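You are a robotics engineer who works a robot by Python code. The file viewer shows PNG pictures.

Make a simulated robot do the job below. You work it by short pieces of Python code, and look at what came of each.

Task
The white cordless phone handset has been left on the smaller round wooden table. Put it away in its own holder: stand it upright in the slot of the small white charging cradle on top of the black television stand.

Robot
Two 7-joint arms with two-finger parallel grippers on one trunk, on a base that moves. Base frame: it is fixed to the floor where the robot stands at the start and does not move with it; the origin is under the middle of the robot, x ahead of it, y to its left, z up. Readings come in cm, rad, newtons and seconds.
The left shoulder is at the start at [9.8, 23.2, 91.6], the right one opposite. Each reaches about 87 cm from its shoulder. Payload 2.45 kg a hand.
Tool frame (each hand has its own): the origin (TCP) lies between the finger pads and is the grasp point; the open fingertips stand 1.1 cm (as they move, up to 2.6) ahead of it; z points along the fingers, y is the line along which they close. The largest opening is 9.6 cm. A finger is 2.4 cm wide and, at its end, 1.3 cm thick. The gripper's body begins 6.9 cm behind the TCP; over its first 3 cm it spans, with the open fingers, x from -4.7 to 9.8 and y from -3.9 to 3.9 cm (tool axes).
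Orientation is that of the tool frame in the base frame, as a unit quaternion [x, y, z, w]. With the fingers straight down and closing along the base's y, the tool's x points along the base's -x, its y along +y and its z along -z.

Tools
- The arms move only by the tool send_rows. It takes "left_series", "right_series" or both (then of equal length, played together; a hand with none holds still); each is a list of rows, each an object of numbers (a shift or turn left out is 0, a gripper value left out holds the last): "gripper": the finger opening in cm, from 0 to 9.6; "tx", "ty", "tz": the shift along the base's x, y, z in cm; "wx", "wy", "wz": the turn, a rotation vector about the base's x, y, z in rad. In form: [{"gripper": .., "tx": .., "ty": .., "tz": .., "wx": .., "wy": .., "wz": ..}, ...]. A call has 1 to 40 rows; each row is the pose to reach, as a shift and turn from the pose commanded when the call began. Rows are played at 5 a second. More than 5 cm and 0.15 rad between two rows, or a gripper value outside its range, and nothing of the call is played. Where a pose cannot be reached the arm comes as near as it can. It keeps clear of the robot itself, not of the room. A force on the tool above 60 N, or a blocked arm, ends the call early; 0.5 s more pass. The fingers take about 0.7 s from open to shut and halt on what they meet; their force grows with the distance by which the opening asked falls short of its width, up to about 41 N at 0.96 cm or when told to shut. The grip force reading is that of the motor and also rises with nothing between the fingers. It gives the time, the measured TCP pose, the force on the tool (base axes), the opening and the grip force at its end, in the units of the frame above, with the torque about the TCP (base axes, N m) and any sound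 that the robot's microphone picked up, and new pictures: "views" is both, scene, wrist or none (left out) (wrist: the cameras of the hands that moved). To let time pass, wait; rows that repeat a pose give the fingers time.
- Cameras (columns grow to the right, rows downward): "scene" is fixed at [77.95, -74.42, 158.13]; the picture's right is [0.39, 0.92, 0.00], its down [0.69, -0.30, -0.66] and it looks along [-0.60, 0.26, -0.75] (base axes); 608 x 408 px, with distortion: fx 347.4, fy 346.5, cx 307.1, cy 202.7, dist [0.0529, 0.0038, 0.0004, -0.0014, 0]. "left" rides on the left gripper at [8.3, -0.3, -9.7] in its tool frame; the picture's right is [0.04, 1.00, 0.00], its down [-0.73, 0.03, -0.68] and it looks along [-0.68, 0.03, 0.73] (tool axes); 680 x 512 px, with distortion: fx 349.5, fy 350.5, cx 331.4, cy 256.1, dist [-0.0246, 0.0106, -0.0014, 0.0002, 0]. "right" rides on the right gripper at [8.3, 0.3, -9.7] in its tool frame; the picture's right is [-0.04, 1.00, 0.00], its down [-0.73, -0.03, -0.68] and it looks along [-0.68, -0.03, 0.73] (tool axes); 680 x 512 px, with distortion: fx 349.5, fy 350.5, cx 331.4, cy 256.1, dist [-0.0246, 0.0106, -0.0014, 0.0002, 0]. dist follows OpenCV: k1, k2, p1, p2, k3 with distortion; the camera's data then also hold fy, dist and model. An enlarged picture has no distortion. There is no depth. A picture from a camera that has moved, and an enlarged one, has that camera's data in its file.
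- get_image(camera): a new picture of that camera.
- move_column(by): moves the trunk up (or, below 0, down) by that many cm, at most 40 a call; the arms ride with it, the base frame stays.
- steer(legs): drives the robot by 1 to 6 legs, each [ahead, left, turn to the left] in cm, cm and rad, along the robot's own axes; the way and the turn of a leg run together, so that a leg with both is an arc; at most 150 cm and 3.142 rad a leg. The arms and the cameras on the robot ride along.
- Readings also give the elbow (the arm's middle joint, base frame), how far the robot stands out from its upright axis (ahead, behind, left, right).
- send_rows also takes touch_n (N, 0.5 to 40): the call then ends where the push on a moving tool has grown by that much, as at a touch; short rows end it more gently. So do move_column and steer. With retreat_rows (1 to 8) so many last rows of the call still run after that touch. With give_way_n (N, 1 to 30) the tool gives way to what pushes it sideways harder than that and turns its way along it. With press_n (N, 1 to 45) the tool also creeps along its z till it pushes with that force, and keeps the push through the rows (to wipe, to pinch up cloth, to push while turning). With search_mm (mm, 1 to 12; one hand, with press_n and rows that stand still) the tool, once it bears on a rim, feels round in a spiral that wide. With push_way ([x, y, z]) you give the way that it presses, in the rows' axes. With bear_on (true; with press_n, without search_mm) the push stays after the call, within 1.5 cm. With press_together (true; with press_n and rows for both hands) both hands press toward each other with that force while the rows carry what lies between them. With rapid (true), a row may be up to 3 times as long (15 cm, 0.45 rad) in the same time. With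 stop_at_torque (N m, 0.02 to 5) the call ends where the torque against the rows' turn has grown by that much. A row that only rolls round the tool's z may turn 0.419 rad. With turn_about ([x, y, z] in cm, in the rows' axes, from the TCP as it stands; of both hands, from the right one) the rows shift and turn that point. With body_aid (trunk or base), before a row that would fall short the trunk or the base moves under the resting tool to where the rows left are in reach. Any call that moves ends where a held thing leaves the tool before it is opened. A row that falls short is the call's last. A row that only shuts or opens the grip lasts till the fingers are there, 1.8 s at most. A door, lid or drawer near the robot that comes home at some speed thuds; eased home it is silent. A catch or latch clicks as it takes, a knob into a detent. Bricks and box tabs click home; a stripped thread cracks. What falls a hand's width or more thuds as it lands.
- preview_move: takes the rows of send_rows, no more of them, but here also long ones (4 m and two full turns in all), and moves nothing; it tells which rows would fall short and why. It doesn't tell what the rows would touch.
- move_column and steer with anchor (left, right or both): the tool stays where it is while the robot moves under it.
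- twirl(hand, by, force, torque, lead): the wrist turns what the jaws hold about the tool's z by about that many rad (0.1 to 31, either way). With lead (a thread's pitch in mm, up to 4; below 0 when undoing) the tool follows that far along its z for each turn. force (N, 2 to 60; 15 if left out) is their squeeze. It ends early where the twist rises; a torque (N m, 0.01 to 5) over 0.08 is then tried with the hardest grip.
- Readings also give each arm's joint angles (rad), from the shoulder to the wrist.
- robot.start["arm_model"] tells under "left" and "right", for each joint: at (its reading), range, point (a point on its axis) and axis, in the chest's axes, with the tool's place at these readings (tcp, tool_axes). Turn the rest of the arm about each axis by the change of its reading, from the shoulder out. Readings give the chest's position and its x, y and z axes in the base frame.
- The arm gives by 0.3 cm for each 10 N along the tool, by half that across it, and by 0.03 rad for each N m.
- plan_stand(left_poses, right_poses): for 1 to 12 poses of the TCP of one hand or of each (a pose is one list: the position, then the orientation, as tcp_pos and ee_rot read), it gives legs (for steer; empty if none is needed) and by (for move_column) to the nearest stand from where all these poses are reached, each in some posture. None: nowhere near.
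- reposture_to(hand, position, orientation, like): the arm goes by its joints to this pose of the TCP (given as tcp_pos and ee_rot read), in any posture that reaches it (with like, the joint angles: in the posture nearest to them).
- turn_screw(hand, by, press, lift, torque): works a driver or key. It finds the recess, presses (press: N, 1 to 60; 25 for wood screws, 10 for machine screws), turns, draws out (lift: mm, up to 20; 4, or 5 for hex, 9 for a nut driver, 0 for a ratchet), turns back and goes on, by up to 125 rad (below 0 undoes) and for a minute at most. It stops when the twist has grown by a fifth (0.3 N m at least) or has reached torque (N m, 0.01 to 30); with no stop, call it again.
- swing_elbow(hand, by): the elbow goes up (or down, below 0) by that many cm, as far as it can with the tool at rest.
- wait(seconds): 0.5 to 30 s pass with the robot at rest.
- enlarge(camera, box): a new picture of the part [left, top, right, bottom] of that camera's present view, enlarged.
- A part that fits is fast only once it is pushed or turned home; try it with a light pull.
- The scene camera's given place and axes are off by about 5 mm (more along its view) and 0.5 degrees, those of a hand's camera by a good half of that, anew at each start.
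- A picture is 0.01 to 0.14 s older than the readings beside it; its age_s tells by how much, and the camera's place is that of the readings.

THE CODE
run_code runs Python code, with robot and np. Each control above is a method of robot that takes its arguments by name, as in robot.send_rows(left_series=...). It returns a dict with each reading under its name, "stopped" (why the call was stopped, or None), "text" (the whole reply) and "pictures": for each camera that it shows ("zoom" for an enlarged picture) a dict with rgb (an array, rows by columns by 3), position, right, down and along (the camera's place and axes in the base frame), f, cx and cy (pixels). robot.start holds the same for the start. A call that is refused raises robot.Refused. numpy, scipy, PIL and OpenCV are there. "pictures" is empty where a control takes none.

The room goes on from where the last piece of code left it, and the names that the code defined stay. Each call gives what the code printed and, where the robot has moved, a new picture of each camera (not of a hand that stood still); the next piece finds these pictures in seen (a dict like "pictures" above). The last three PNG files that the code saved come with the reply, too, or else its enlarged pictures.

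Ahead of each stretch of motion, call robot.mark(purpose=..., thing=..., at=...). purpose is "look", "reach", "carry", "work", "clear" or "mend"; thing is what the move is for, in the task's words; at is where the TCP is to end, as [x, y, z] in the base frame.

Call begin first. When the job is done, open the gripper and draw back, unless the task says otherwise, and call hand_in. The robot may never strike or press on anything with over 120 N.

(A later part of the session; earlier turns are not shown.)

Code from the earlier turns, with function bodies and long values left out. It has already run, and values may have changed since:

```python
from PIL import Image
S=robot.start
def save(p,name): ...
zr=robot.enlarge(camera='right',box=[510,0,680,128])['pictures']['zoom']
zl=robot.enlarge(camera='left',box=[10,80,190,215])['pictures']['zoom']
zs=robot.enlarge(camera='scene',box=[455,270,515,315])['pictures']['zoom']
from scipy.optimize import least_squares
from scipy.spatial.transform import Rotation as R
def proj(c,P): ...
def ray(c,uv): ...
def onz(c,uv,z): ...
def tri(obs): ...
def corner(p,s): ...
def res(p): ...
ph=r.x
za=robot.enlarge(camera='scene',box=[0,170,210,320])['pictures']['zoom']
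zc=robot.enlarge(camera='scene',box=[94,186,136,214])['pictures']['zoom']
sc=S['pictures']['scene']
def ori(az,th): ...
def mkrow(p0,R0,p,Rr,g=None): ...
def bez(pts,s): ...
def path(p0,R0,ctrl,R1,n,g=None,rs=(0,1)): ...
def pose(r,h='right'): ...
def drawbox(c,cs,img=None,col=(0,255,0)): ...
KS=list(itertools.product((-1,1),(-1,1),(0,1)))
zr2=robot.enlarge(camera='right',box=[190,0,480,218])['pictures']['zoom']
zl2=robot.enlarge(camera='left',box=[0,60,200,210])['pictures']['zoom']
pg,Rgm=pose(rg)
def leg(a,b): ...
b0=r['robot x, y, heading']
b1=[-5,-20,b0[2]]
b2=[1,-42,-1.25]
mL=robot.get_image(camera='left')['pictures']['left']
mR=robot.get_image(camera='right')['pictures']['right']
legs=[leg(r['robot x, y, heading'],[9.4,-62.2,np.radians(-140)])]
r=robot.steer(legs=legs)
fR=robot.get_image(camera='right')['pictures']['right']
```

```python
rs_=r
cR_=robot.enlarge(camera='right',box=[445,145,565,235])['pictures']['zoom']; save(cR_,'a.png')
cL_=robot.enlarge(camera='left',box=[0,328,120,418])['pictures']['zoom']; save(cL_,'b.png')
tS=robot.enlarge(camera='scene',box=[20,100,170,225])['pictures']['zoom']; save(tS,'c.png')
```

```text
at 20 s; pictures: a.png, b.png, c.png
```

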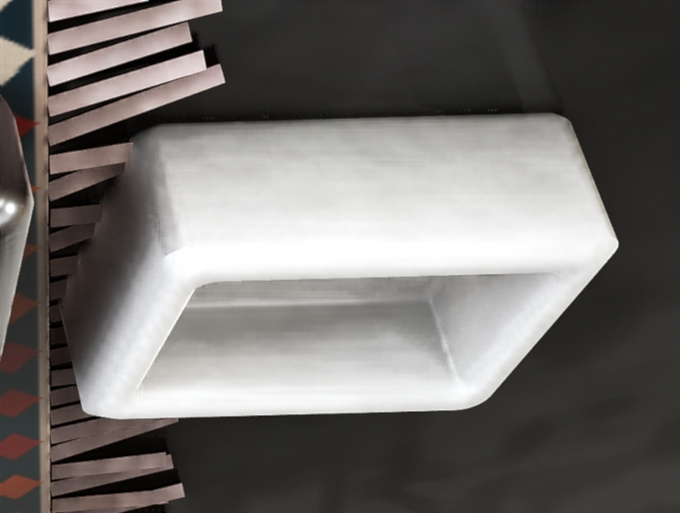

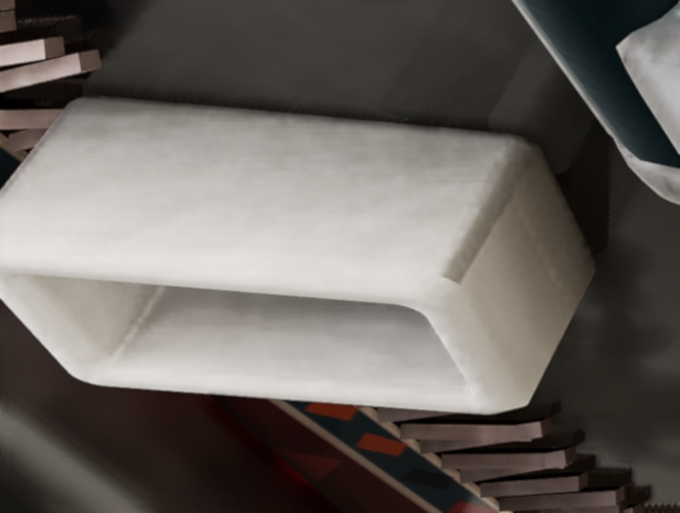

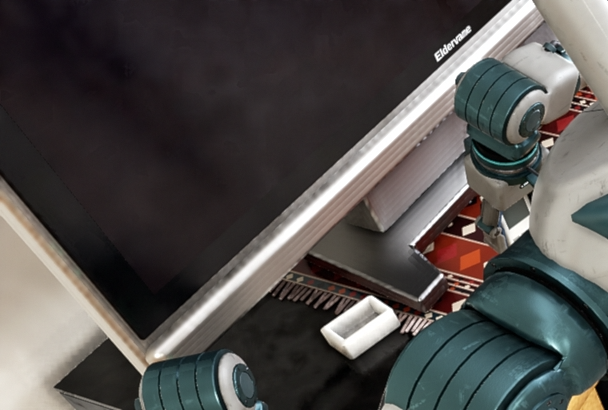

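```python
# edge: (kind, (su,sv,sz)) with None along the edge
E=[(cR_,'o',(None,-1,0),[(165,124),(550,113)]),(cR_,'o',(-1,-1,None),[(575,132),(614,232)]),(cR_,'o',(-1,None,1),[(605,262),(495,392)]),(cR_,'o',(None,1,1),[(130,418),(450,410)]),(cR_,'o',(1,1,None),[(82,405),(62,318)]),(cR_,'o',(1,None,0),[(125,165),(70,285)]),
(cR_,'i',(None,-1,1),[(210,283),(550,273)]),(cR_,'i',(1,None,1),[(190,297),(140,388)]),(cR_,'c',(-1,1,None),[(432,300),(455,380)]),(cR_,'c',(None,1,0),[(200,306),(425,299)]),
(cL_,'o',(None,-1,0),[(90,97),(500,132)]),(cL_,'o',(1,-1,None),[(62,110),(5,185)]),(cL_,'o',(1,None,1),[(5,300),(70,372)]),(cL_,'o',(None,1,1),[(100,386),(490,414)]),(cL_,'o',(-1,1,None),[(533,400),(592,280)]),(cL_,'o',(-1,None,0),[(543,155),(592,255)]),
(cL_,'i',(None,-1,1),[(30,275),(400,305)]),(cL_,'i',(-1,None,1),[(430,320),(462,378)]),(cL_,'c',(1,1,None),[(162,290),(115,358)]),
(zc,'o',(None,1,1),[(135,207),(330,66)]),(zc,'o',(1,None,1),[(360,66),(440,120)]),(zc,'o',(1,-1,None),[(448,130),(478,185)]),(zc,'o',(None,-1,0),[(470,202),(280,342)]),(zc,'o',(-1,None,0),[(250,343),(170,288)]),(zc,'o',(-1,1,None),[(125,222),(162,280)]),
(zc,'i',(None,-1,1),[(235,256),(405,137)]),(zc,'i',(-1,None,1),[(168,212),(225,256)]),(zc,'c',(1,1,None),[(343,92),(362,128)]),(zc,'c',(None,1,0),[(215,235),(358,132)])]
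def eres(q,c,kind,s,uv,off=np.zeros(3)):
    x,y,z,a,L,W,H,l,w,fl,rho=q[:11]
    Rz=R.from_rotvec([0,0,a]); su,sv,sz=[0 if v is None else v for v in s]
    if kind=='o': P=[su*(L/2-rho),sv*(W/2-rho),H-rho if sz else rho]
    elif kind=='i': P=[su*(l/2+rho),sv*(w/2+rho),H-rho]
    else: P=[su*l/2,sv*w/2,fl]
    P=Rz.apply(P)+[x,y,z]; e=Rz.apply([1. if v is None else 0. for v in s])
    n=np.cross(ray(c,uv),e); n/=np.linalg.norm(n); d=n@(P-c['position']-off)
    return d if kind=='c' else abs(d)-rho
def res(q):
    o=[]
    for c,k,s,uvs in E:
        off=q[11:14] if c is cL_ else q[14:17] if c is zc else q[17:20]
        for uv in uvs: o.append(eres(q,c,k,s,uv,off)/0.04)
    return o+list(q[11:14]/0.3)+list(q[14:17]/1.2)+list(q[17:20]/0.3)+[(q[10]-0.3)/0.1]
# first: sharp-edged signed fit
def res0(q):
    o=[]
    for c,k,s,uvs in E:
        off=q[11:14] if c is cL_ else q[14:17] if c is zc else q[17:20]
        x,y,z,a,L,W,H,l,w,fl,rho=q[:11]; Rz=R.from_rotvec([0,0,a]); su,sv,sz=[0 if v is None else v for v in s]
        P=[su*L/2,sv*W/2,H*sz] if k=='o' else [su*l/2,sv*w/2,H if k=='i' else fl]
        P=Rz.apply(P)+[x,y,z]; e=Rz.apply([1. if v is None else 0. for v in s])
        for uv in uvs:
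            n=np.cross(ray(c,uv),e); n/=np.linalg.norm(n); o.append(n@(P-c['position']-off)/0.04)
    return o+list(q[11:14]/0.3)+list(q[14:17]/1.2)+list(q[17:20]/0.3)+[(q[10]-0.3)/0.1]
q0=least_squares(res0,[-34.2,-106.7,54,np.radians(122),7,4.3,3,5.2,2.8,0.6,0.3]+[0]*9).x; print(q0.round(2))
f=least_squares(res,q0); q=f.x; print(q.round(2),np.degrees(q[3]),np.abs(f.fun).max(),np.sqrt(np.mean(f.fun**2)))
nT=np.array([np.cos(np.radians(48)),np.sin(np.radians(48)),0])
P,e=tri([(fR,(166,405)),(tS,(469,30))]); print('logo',P,e,P@nT, 'cradle',q[:3]@nT)
for c,uv in [(tS,(143,342)),(tS,(300,200)),(tS,(0,168)),(fR,(480,371)),(fR,(670,357)),(fR,(10,402)),(tS,(152,293))]:
    d=ray(c,uv); print(uv,(c['position']+d*((P-c['position'])@nT)/(d@nT)).round(1))
```

```text
[-3.577e+01 -1.073e+02  5.399e+01  2.130e+00  6.830e+00  4.430e+00
  2.640e+00  5.500e+00  3.150e+00  7.900e-01  3.000e-01  1.700e-01
 -8.000e-02  7.000e-02 -1.240e+00 -4.800e-01 -3.800e-01 -9.000e-02
  1.100e-01 -5.000e-02]
[-3.5720e+01 -1.0726e+02  5.3920e+01  2.1300e+00  6.9900e+00  4.6200e+00
  2.8600e+00  5.3600e+00  2.9600e+00  9.8000e-01  3.7000e-01  1.6000e-01
 -5.0000e-02  9.0000e-02 -1.0700e+00 -4.1000e-01 -2.4000e-01 -9.0000e-02
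  7.0000e-02 -7.0000e-02] 121.88286112210181 2.18178222303764 0.7136075009202522
logo [-65.21542913 -85.35442614  72.08422742] [np.float64(0.04772283966085648), np.float64(0.047722839660884094)] -107.06833975643082 cradle -103.61347461109474
(143, 342) [ -24.3 -122.2   70.9]
(300, 200) [ -41.  -107.1   70.6]
(0, 168) [ -24.5 -122.    93.4]
(480, 371) [ -41.4 -106.8   70.6]
(670, 357) [ -31.3 -115.9   70.5]
(10, 402) [-83.6 -68.8  70.9]
(152, 293) [ -27.  -119.8   74.4]
at 20 s; pictures: none, as the robot has not moved
```

```python
np.set_printoptions(suppress=True,precision=3)
hR=robot.enlarge(camera='scene',box=[115,110,205,175])['pictures']['zoom']; save(hR,'a.png')
hL=robot.enlarge(camera='scene',box=[30,200,130,275])['pictures']['zoom']; save(hL,'b.png')
tR=robot.enlarge(camera='right',box=[0,270,240,450])['pictures']['zoom']; save(tR,'c.png')
pS,RS=pose(S)
for uv in [(220,186),(176,130),(335,97),(120,155),(15,30),(233,95)]:
    d=RS.inv().apply(ray(zs,uv)); o=RS.inv().apply(zs['position']-pS)
    print(uv,[(o+d*(z-o[2])/d[2]).round(1) for z in (-7,-9,-11,-13,-15)])
for uv in [(105,446),(170,497),(0,474),(103,345),(125,430)]:
    d=Rgm.inv().apply(ray(zl2,uv)); o=Rgm.inv().apply(zl2['position']-pg)
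    print('L',uv,[(o+d*(z-o[2])/d[2]).round(1) for z in (-7,-9,-11,-13,-15)])
```

```text
(220, 186) [array([-4.1, -0.4, -7. ]), array([-4.6, -1.7, -9. ]), array([ -5.2,  -3.1, -11. ]), array([ -5.7,  -4.5, -13. ]), array([ -6.2,  -5.8, -15. ])]
(176, 130) [array([-2.1, -0.3, -7. ]), array([-2.6, -1.7, -9. ]), array([ -3.2,  -3.1, -11. ]), array([ -3.8,  -4.4, -13. ]), array([ -4.4,  -5.8, -15. ])]
(335, 97) [array([-3.1,  5. , -7. ]), array([-3.7,  3.5, -9. ]), array([ -4.2,   2. , -11. ]), array([ -4.8,   0.6, -13. ]), array([ -5.3,  -0.9, -15. ])]
(120, 155) [array([-2.1, -2.5, -7. ]), array([-2.6, -3.8, -9. ]), array([ -3.2,  -5.1, -11. ]), array([ -3.8,  -6.5, -13. ]), array([ -4.4,  -7.8, -15. ])]
(15, 30) [array([ 2.7, -2.7, -7. ]), array([ 2.1, -4. , -9. ]), array([  1.4,  -5.3, -11. ]), array([  0.7,  -6.6, -13. ]), array([  0. ,  -7.9, -15. ])]
(233, 95) [array([-1.8,  2.1, -7. ]), array([-2.4,  0.7, -9. ]), array([ -3. ,  -0.7, -11. ]), array([ -3.5,  -2.1, -13. ]), array([ -4.1,  -3.6, -15. ])]
L (105, 446) [array([-1.8, -0. , -7. ]), array([-4.3,  2.8, -9. ]), array([ -6.8,   5.6, -11. ]), array([ -9.3,   8.3, -13. ]), array([-11.8,  11.1, -15. ])]
L (170, 497) [array([-3.5, -0.3, -7. ]), array([-5.8,  2.5, -9. ]), array([ -8.1,   5.3, -11. ]), array([-10.4,   8.2, -13. ]), array([-12.7,  11. , -15. ])]
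L (0, 474) [array([ 1.3, -3.2, -7. ]), array([-1.6, -0. , -9. ]), array([ -4.5,   3.2, -11. ]), array([ -7.3,   6.3, -13. ]), array([-10.2,   9.5, -15. ])]
L (103, 345) [array([-2. ,  2.9, -7. ]), array([-4.5,  5.3, -9. ]), array([ -7. ,   7.7, -11. ]), array([ -9.4,  10.2, -13. ]), array([-11.9,  12.6, -15. ])]
L (125, 430) [array([-2.4,  0.9, -7. ]), array([-4.8,  3.5, -9. ]), array([ -7.3,   6.2, -11. ]), array([ -9.7,   8.9, -13. ]), array([-12.1,  11.6, -15. ])]
at 20 s; pictures: a.png, b.png, c.png
```

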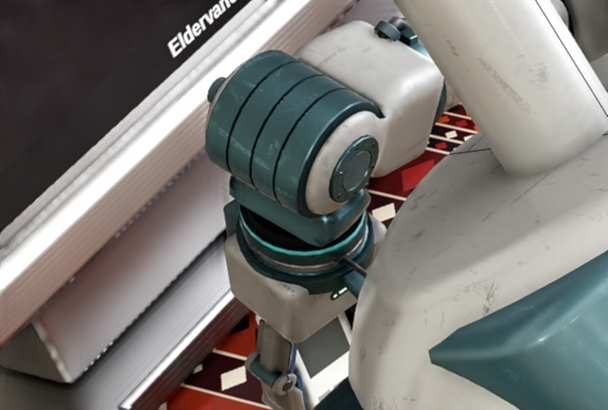

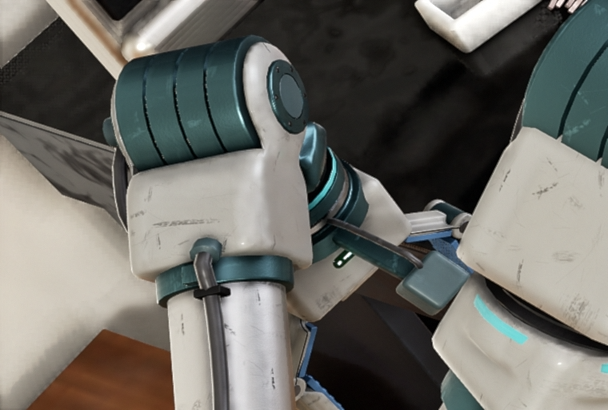

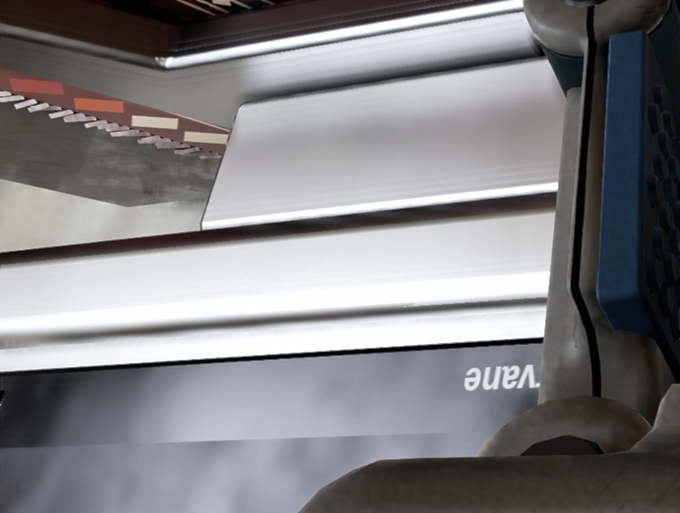

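```python
tL=robot.enlarge(camera='left',box=[0,400,150,512])['pictures']['zoom']; save(tL,'a.png')
tR2=robot.enlarge(camera='right',box=[460,250,680,415])['pictures']['zoom']; save(tR2,'b.png')
tS2=robot.enlarge(camera='scene',box=[35,175,95,220])['pictures']['zoom']; save(tS2,'c.png')
def hdirn(c,a,b):
    d=np.cross(np.cross(ray(c,a),ray(c,b)),[0,0,1]); return np.degrees(np.arctan2(d[1],d[0]))%180
print(hdirn(tS,(143,341),(510,3)),hdirn(za,(303,213),(478,0)),hdirn(fR,(2,402),(678,357)))
offS=q[14:17]; offL=q[11:14]; offR=q[17:20]
def nline(c,uv,off):
    d=ray(c,uv); o=c['position']+off
    return [round(float(o[2]+d[2]*(n-o@nT)/(d@nT)),2) for n in (-109,-108,-107,-106,-105)]
print('scene top',nline(tS,(300,196),offS),'bottom',nline(tS,(270,291),offS))
print('right top',nline(tR,(300,355),offR),'groove',nline(tR,(300,315),offR),'dark',nline(tR,(300,232),offR),'bottom',nline(tR,(300,220),offR))
c1=dict(fR);c1['position']=fR['position']+offR; c2=dict(tS);c2['position']=tS['position']+offS
P,e=tri([(c1,(166,405)),(c2,(469,30))]); print('logo',P,e,P@nT)
```

```text
137.88321642075073 138.5761469170627 139.7081944592823
scene top [70.0, 70.84, 71.68, 72.51, 73.35] bottom [63.48, 64.38, 65.28, 66.18, 67.08]
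right top [70.46, 70.59, 70.73, 70.86, 70.99] groove [68.76, 68.94, 69.12, 69.3, 69.49] dark [64.98, 65.27, 65.56, 65.85, 66.14] bottom [64.4, 64.7, 65.01, 65.32, 65.62]
logo [-66.175 -85.572  71.932] [np.float64(0.23687732355200514), np.float64(0.23687732355202715)] -107.87247525317439
at 20 s; pictures: a.png, b.png, c.png
```

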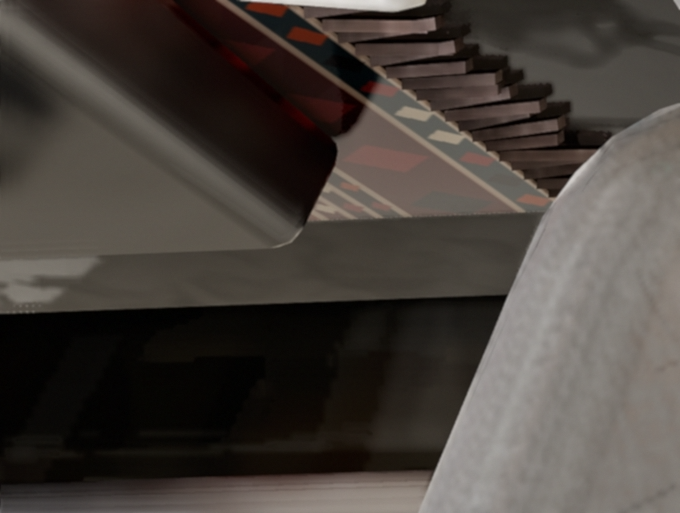

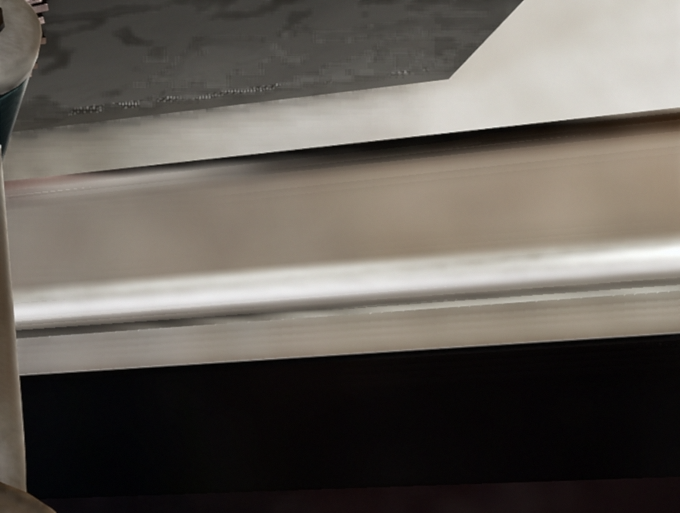

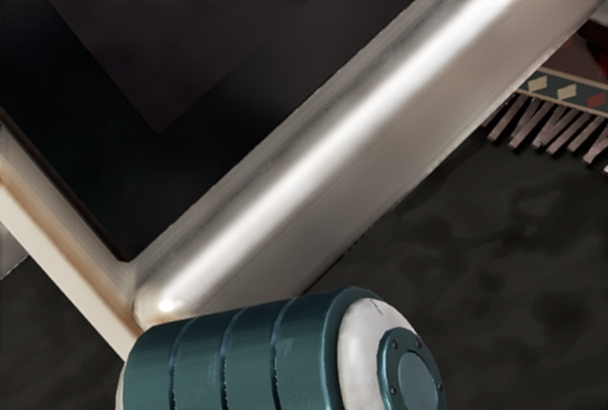

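```python
PE=[(zr2,(None,-1,0),[(275,29),(385,23)]),(zr2,(1,-1,None),[(252,55),(234,400)]),(zr2,(-1,-1,None),[(403,50),(437,390)]),(zr2,(None,1,1),[(265,479),(415,472)]),
(zr,(1,-1,None),[(85,188),(380,348)]),(zr,(None,1,1),[(510,379),(670,212)]),(zr,(None,-1,0),[(72,148),(160,12)]),
(zl,(-1,-1,None),[(175,260),(430,65)]),(zl,(1,1,None),[(285,433),(495,217)]),(zl,(None,-1,1),[(146,305),(153,415)]),(zl,(1,None,1),[(175,442),(230,462)]),(zl,(-1,None,0),[(468,57),(505,74)]),(zl,(None,1,0),[(519,105),(508,190)])]
def boxres(p,Rz,c,s,uv,off,rho=0.35):
    x,y,z,w,t,h=p; su,sv,sz=[0 if v is None else v for v in s]
    P=Rz.apply([su*(w/2-rho),sv*(t/2-rho),h-rho if sz else rho])+[x,y,z]; C=Rz.apply([0,0,h/2])+[x,y,z]
    e=Rz.apply([1. if v is None else 0. for v in s]); n=np.cross(ray(c,uv),e); n/=np.linalg.norm(n)
    if n@(C-P)<0: n=-n
    return n@(P-c['position']-off)-rho
def resp(p):
    Rz=R.from_rotvec([0,0,p[6]])
    return [boxres(p[:6],Rz,c,s,uv,p[7:10] if c is zl else p[10:13])/0.03 for c,s,uvs in PE for uv in uvs]+list(p[7:13]/0.25)
f=least_squares(resp,[49.3,7.8,31.5,4.6,2.3,14.7,ph[3]]+[0]*6); pp=f.x; print(pp,np.degrees(pp[6]),np.abs(f.fun).max())
Bt=Rgm.inv().apply(pp[:3]-pg); print('bottom in tool',Bt,'up in tool',Rgm.inv().apply([0,0,1]),'u in tool',Rgm.inv().apply([np.cos(pp[6]),np.sin(pp[6]),0]))
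Bt[1]=0
azc=np.degrees(q[3])+90; vdir=np.array([np.cos(np.radians(azc)),np.sin(np.radians(azc)),0]); udir=np.array([np.cos(q[3]),np.sin(q[3]),0])
Rh=ori(azc,67.5); Bh=np.array([q[0],q[1],58.1])-0.5*vdir; H=Bh-Rh.apply(Bt); print(H)
cp,cR=pose(rs_)
rows=path(cp,cR,[H-7*vdir+[0,0,1.5],H],Rh,15)
print(robot.preview_move(right_series=rows+[mkrow(cp,cR,H+[0,0,-3.5]+vdir,ori(azc,70))])['text'])
```

```text
[49.367  7.647 31.082  4.423  2.208 15.025 -0.422 -0.163  0.071  0.109
  0.163 -0.071 -0.109] -24.16886545279367 2.687144917196336
bottom in tool [ 3.391 -0.268  9.863] up in tool [-0.34  -0.002 -0.94 ] u in tool [-0.014 -1.     0.007]
[ -34.749 -106.662   68.51 ]
every row is in reach
at 20 s; pictures: scene
```

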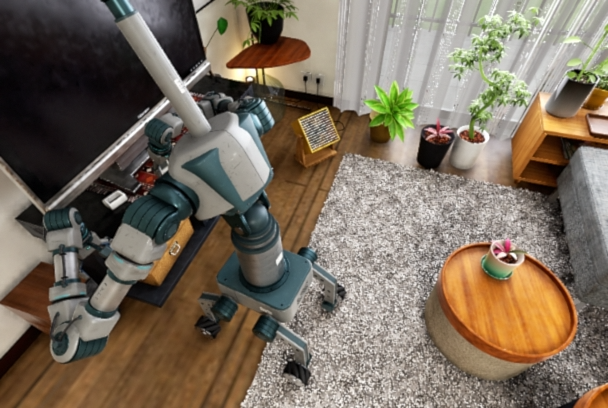

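```python
robot.mark(purpose='carry',thing='white cordless phone handset',at=[-35.7,-107.3,65.2])
r=robot.send_rows(right_series=rows,views='both'); print(r['text'])
cp,cR=H.copy(),Rh
Rph=R.from_matrix(ori(90,70).as_matrix().T)  # phone axes (u,v,up) -> tool
def phonecorners(r):
    p,Rr=pose(r); return {s:p+Rr.apply(Bt+Rph.apply([s[0]*2.25,s[1]*1.12,s[2]*15])) for s in KS}
def slotcorners():
    return {s:np.array([q[0],q[1],q[2]+q[6]])+s[0]*q[7]/2*udir+s[1]*q[8]/2*vdir for s in KS if s[2]==1}
def outcorners():
    return {s:np.array([q[0],q[1],q[2]+q[6]*s[2]])+s[0]*q[4]/2*udir+s[1]*q[5]/2*vdir for s in KS}
def look(r,draw=True):
    out={}
    for cam,box,off,n in (('right',[215,0,435,165],offR,'a'),('left',[0,335,200,485],offL,'b'),('scene',[80,160,150,215],offS,'c')):
        z=robot.enlarge(camera=cam,box=box)['pictures']['zoom']; out[cam]=z
        c=dict(z); c['position']=z['position']+off
        im=drawbox(c,phonecorners(r)) if draw else z['rgb']
        if draw: im=drawbox(c,slotcorners(),im,(255,0,0))
        Image.fromarray(im).save(n+'.png')
    return out
hv=look(r); rh=r
```

```text
time_s: 24.2
left_tcp_pos: [-3.12, -111.57, 61.69]
left_ee_rot: [0.939, 0.345, 0.001, 0.002]
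left_force: [0.4, 0.3, -0.6]
left_torque: [0.01, -0.01, 0.02]
left_opening: 9.6
left_grip_force: 0.1
left_joint angles: [0.637, 0.89, -0.3, 2.346, 1.045, -2.009, 0.833]
left_elbow: [27.96, -111.29, 70.66]
right_tcp_pos: [-34.74, -106.71, 68.5]
right_ee_rot: [0.943, 0.27, -0.186, 0.055]
right_force: [-0.5, -0.4, -1.3]
right_torque: [0.0, -0.01, 0.0]
right_opening: 4.42
right_grip_force: 39.3
right_joint angles: [1.791, 0.122, -1.445, 1.539, 0.981, -1.642, 1.515]
right_elbow: [-39.78, -71.98, 86.39]
right joints allow a turn about the tool's z of: [2.269, -4.538]
trunk travel left (down, up): [-9.0, 47.7]
robot x, y, heading: [9.16, -61.75, -2.433]
stands out: [65.3, 29.8, 57.6, 30.3]
chest position: [1.31, -68.99, 92.49]
chest axes: [[-0.6942, -0.5951, -0.4048], [0.6516, -0.7586, -0.0022], [-0.3058, -0.2653, 0.9144]]
at 24 s; pictures: scene, right, a.png, b.png, c.png
```

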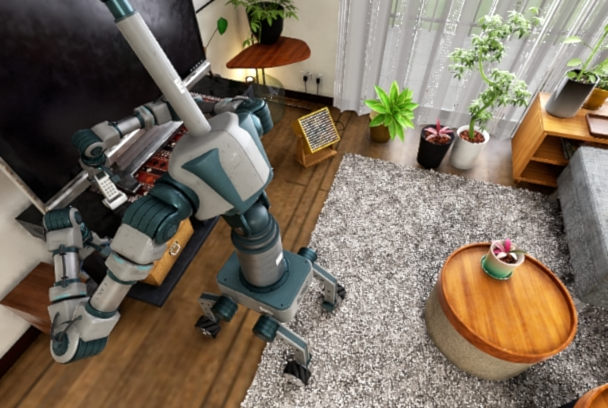

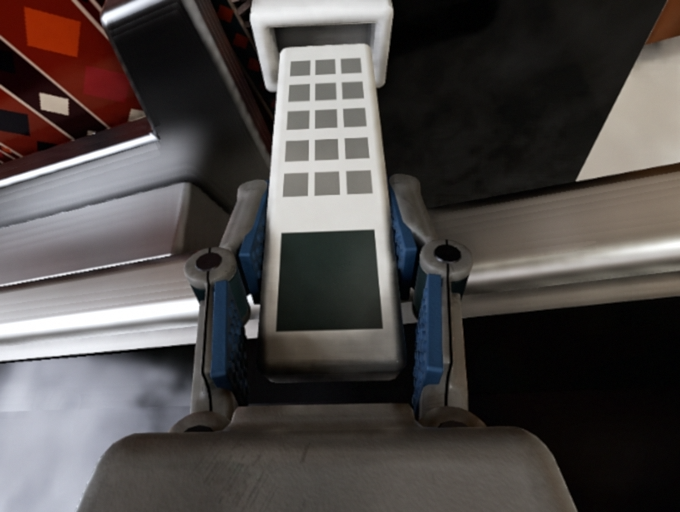

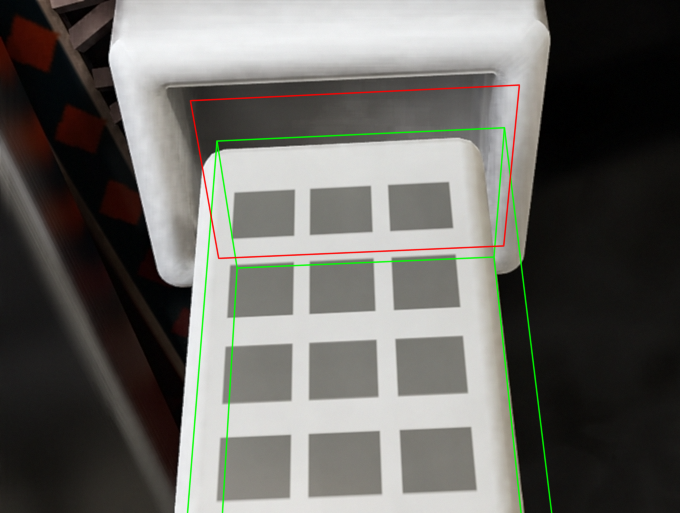

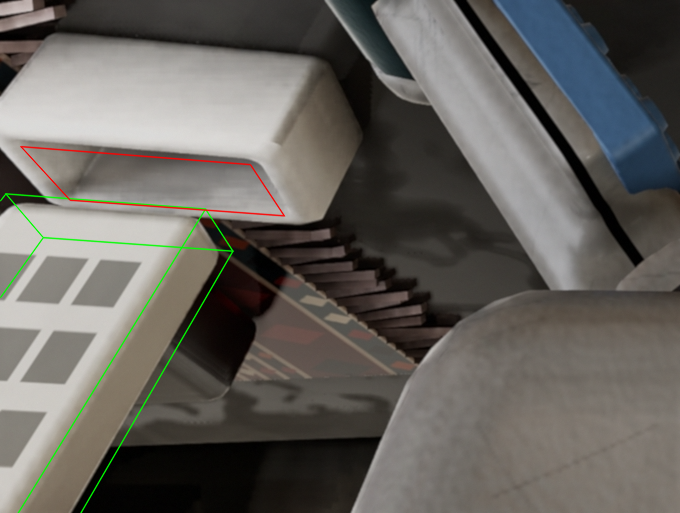

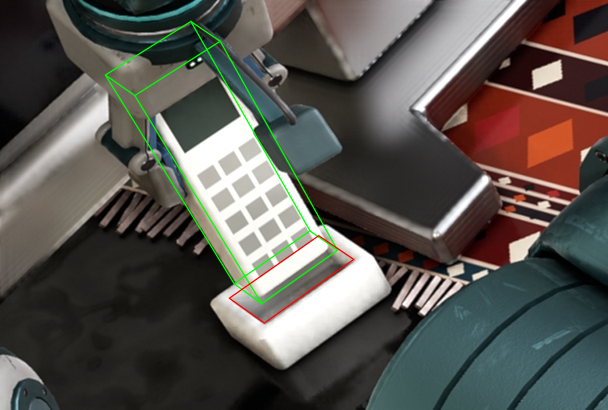

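```python
CE={'right':[('o',(1,None,1),[(113,90),(155,265)]),('o',(-1,None,1),[(548,60),(524,245)]),('o',(None,1,1),[(182,287),(505,274)]),('i',(None,-1,1),[(180,86),(485,73)])],
'left':[('o',(None,-1,0),[(60,33),(305,54)]),('o',(-1,None,0),[(334,72),(361,125)]),('o',(-1,1,None),[(360,145),(327,213)]),('o',(None,1,1),[(295,222)]),('i',(None,-1,1),[(30,140),(245,157)]),('o',(1,-1,None),[(35,43),(3,97)]),('o',(1,None,1),[(5,158),(42,195)])],
'scene':[('o',(None,-1,0),[(295,363),(383,298)]),('o',(-1,None,0),[(238,345),(274,368)]),('o',(-1,1,None),[(212,308),(230,338)]),('o',(1,None,1),[(338,229),(368,251)]),('o',(1,-1,None),[(374,258),(389,285)])]}
HE={'right':[((None,-1,0),[(230,149),(455,139)]),((1,-1,None),[(200,185),(175,500)]),((-1,-1,None),[(485,175),(521,495)])],
'left':[((None,-1,0),[(30,204),(190,216)]),((-1,None,0),[(207,222),(223,252)]),((-1,1,None),[(218,270),(76,500)])],
'scene':[((None,-1,0),[(268,292),(329,248)]),((1,-1,None),[(325,233),(262,138)]),((-1,1,None),[(232,277),(195,213)])]}
pH,RH=pose(rh); Rp=RH*Rph; Bnow=pH+RH.apply(Bt)
def resh(x):
    o=[]
    for i,k in enumerate(('right','left','scene')):
        off=x[5+3*i:8+3*i]; sg=0.03 if k!='scene' else 0.07
        o+=[eres(q,hv[k],kind,s,uv,off)/sg for kind,s,uvs in CE[k] for uv in uvs if kind=='i']
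        o+=[boxres([q[0],q[1],q[2],q[4],q[5],q[6]],R.from_rotvec([0,0,q[3]]),hv[k],s,uv,off,q[10])/sg for kind,s,uvs in CE[k] for uv in uvs if kind=='o']
        o+=[boxres(list(x[:5])+[15],Rp,hv[k],s,uv,off)/sg for s,uvs in HE[k] for uv in uvs]
    return o+list((x[5:]-np.r_[offR,offL,offS])/0.4)+[(x[3]-4.5)/0.1,(x[4]-2.25)/0.1]
f=least_squares(resh,list(Bnow)+[4.5,2.25]+list(np.r_[offR,offL,offS])); x=f.x; print(x,np.abs(f.fun).max())
d=x[:3]-np.array([q[0],q[1],q[2]+q[6]]); print('du',d@udir,'dv',d@vdir,'dz',d[2],'model',Bnow)
fR2=seen['right']
print('bezel top',nline(fR2,(560,307),offR),nline(fR2,(100,353),offR),'groove',nline(fR2,(560,281),offR),'bottom',nline(fR2,(560,186),offR),nline(fR2,(100,268),offR))
print('earlier top',nline(tR2,(340,355),offR),'groove',nline(tR2,(340,305),offR),'bottom',nline(tR2,(340,142),offR))
```

```text
[ -35.132 -107.146   58.162    4.373    2.121   -0.078   -0.391   -0.342
   -0.04    -0.087    0.029   -1.203   -0.447   -0.435] 3.074407454981902
du -0.20888211065376538 dv -0.5610485556705485 dz 1.3839879207063959 model [ -35.246 -107.066   58.089]
bezel top [70.16, 70.4, 70.65, 70.89, 71.14] [70.36, 70.6, 70.83, 71.06, 71.29] groove [68.97, 69.29, 69.6, 69.91, 70.22] bottom [64.04, 64.64, 65.23, 65.83, 66.43] [64.02, 64.62, 65.21, 65.81, 66.41]
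earlier top [70.3, 70.44, 70.57, 70.71, 70.85] groove [68.95, 69.13, 69.3, 69.48, 69.66] bottom [64.22, 64.53, 64.84, 65.15, 65.46]
at 24 s; pictures: none, as the robot has not moved
```

```python
B0=cp+cR.apply(Bt); rows=[]
for s,dz,th in [(0.3,0.1,67.6),(0.7,0.3,67.9),(1,0.6,68.3),(1,1.0,68.7),(1,1.4,69.1),(1,1.8,69.5),(1,2.2,69.8),(1,2.55,70),(1,2.85,70),(1,3.1,70),(1,3.3,70),(1,3.45,70),(1,3.6,70),(1,3.75,70),(1,3.9,70),(1,4.05,70)]:
    Rr=ori(azc,th); B=B0+s*(0.18*udir+0.48*vdir)-[0,0,dz]
    rows.append(mkrow(cp,cR,B-Rr.apply(Bt),Rr))
r=robot.send_rows(right_series=rows,touch_n=4,views='both'); print(r['text'])
p,Rr=pose(r); print('foot',p+Rr.apply(Bt),'up',(Rr*Rph).apply([0,0,1]))
iv=look(r,False); ri=r
```

```text
time_s: 27.9
left_tcp_pos: [-3.27, -111.52, 61.81]
left_ee_rot: [0.939, 0.345, 0.001, 0.002]
left_force: [-0.3, 0.5, 0.2]
left_torque: [-0.01, -0.01, -0.01]
left_opening: 9.6
left_grip_force: 0.0
left_joint angles: [0.639, 0.888, -0.3, 2.346, 1.047, -2.011, 0.834]
left_elbow: [27.84, -111.36, 70.84]
right_tcp_pos: [-35.63, -106.96, 65.02]
right_ee_rot: [0.947, 0.27, -0.168, 0.049]
right_force: [0.8, 0.3, 0.5]
right_torque: [0.07, -0.02, 0.01]
right_opening: 4.42
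right_grip_force: 39.7
right_joint angles: [1.737, 0.119, -1.456, 1.466, 0.965, -1.588, 1.466]
right_elbow: [-39.36, -71.96, 84.34]
right joints allow a turn about the tool's z of: [2.269, -4.538]
trunk travel left (down, up): [-9.0, 47.7]
robot x, y, heading: [9.17, -61.74, -2.433]
stands out: [66.1, 29.8, 57.6, 30.4]
chest position: [1.32, -68.98, 92.48]
chest axes: [[-0.6942, -0.5951, -0.4048], [0.6516, -0.7586, -0.0022], [-0.3058, -0.2653, 0.9144]]
stopped in row 16 (right hand): the force on the tool changed by as much as was asked; the commanded pose now lies on the row's line, as far along as the tool got
foot [ -35.801 -107.092   54.593] up [0.001 0.003 1.   ]
at 28 s; pictures: scene, right, a.png, b.png, c.png
```

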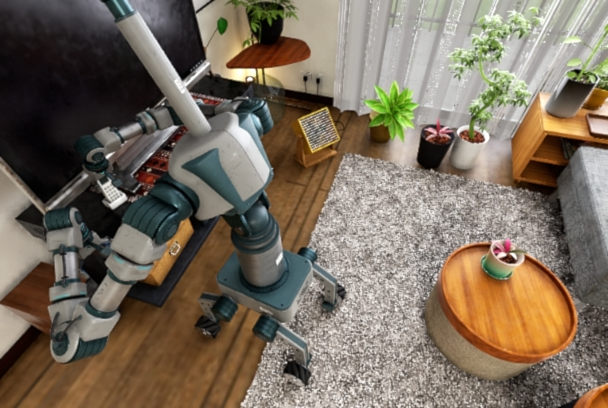

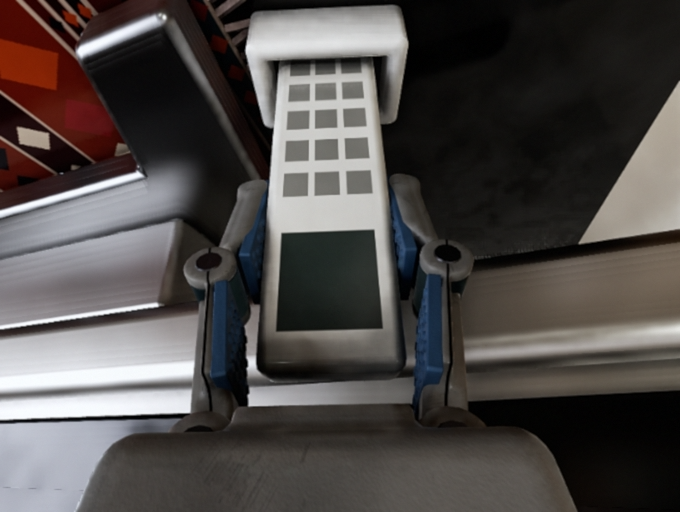

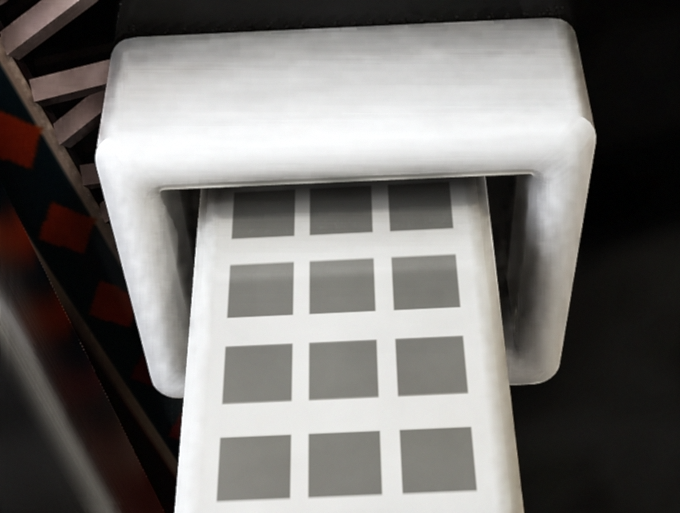

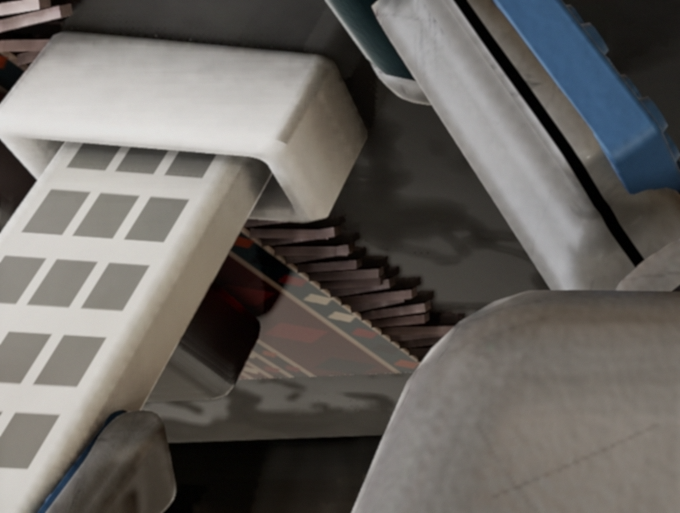

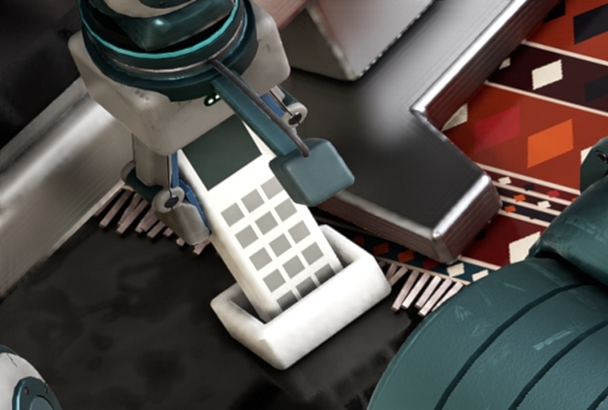

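```python
cp,cR=pose(ri)
end=cp-17*vdir+7*udir+[0,0,7]
rows=[mkrow(cp,cR,cp,cR,g) for g in (4.4,5.0,6.2)]
back=path(cp,cR,[cp-6*vdir+[0,0,3],cp-13*vdir+[0,0,6],end],cR,13)
for k in range(13): back[k]['gripper']=float(np.interp(k,[0,2,8],[6.2,6.2,9.6]))
rows+=back
pv=robot.preview_move(right_series=rows); print(pv['text'])
if 'every row' in pv['text']:
    robot.mark(purpose='clear',thing='white cordless phone handset',at=[float(v) for v in end])
    r=robot.send_rows(right_series=rows,views='both'); print(r['text'])
    for cam,box,off,n in (('left',[0,335,200,485],offL,'b'),('scene',[80,160,150,215],offS,'c')):
        z=robot.enlarge(camera=cam,box=box)['pictures']['zoom']; save(z,n+'.png')
    z=robot.enlarge(camera='right',box=[270,90,570,330])['pictures']['zoom']; c=dict(z); c['position']=z['position']+x[5:8]
    Image.fromarray(drawbox(c,phonecorners(ri))).save('a.png')
```

```text
every row is in reach
time_s: 32.6
left_tcp_pos: [-3.26, -111.53, 61.81]
left_ee_rot: [0.939, 0.345, 0.001, 0.002]
left_force: [-0.4, 0.4, 0.9]
left_torque: [-0.01, 0.02, 0.02]
left_opening: 9.6
left_grip_force: 0.0
left_joint angles: [0.641, 0.888, -0.3, 2.346, 1.049, -2.011, 0.833]
left_elbow: [27.84, -111.36, 70.84]
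right_tcp_pos: [-24.9, -91.97, 72.18]
right_ee_rot: [0.947, 0.27, -0.169, 0.049]
right_force: [0.7, 0.1, 1.2]
right_torque: [-0.02, 0.03, 0.01]
right_opening: 9.58
right_grip_force: 0.0
right_joint angles: [1.927, 0.271, -1.522, 2.185, 1.223, -1.789, 2.019]
right_elbow: [-43.3, -67.98, 90.42]
right joints allow a turn about the tool's z of: [1.047, -5.061]
trunk travel left (down, up): [-9.0, 47.7]
robot x, y, heading: [9.16, -61.74, -2.433]
stands out: [52.8, 29.8, 57.6, 35.7]
chest position: [1.31, -68.94, 92.46]
chest axes: [[-0.6941, -0.5952, -0.405], [0.6516, -0.7586, -0.0018], [-0.3062, -0.2652, 0.9143]]
at 33 s; pictures: scene, right, b.png, c.png, a.png
```

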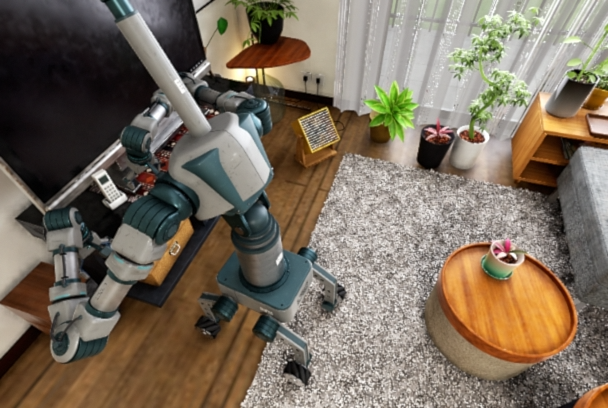

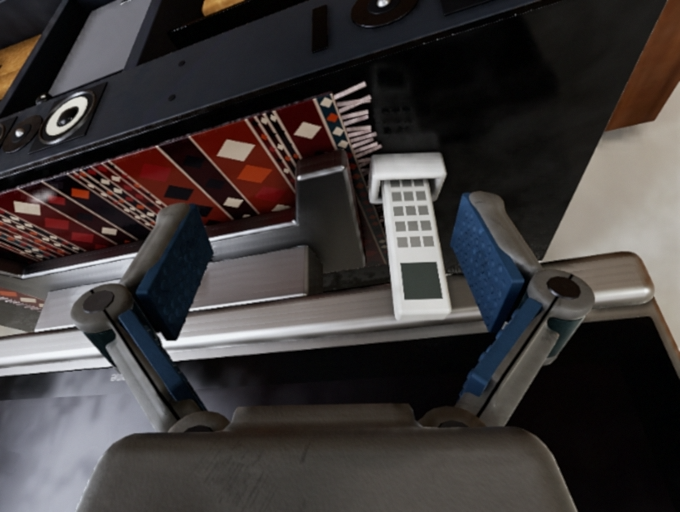

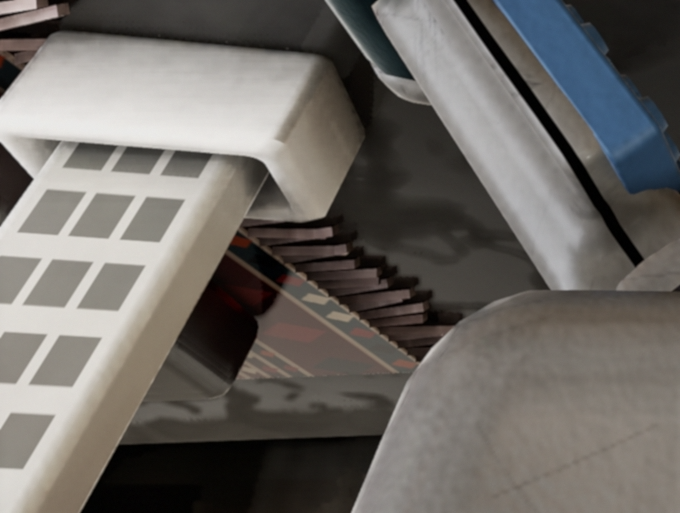

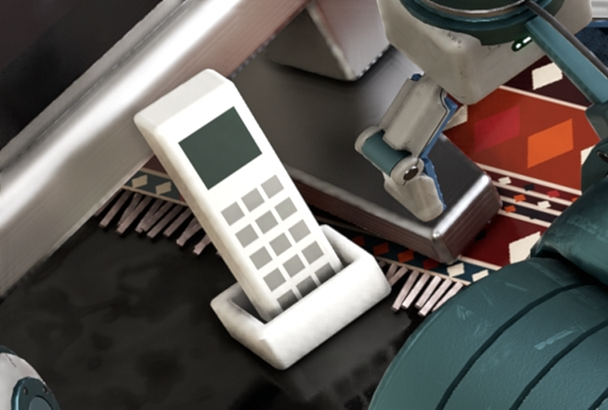

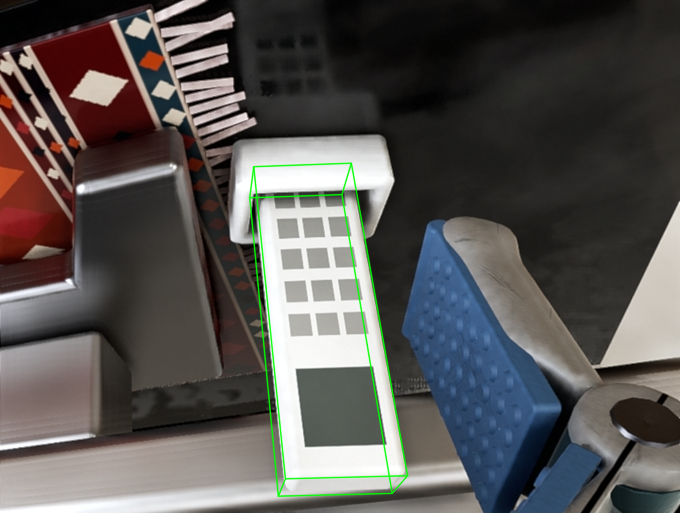

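Request:
hand_in()

```text
Handed in.
```

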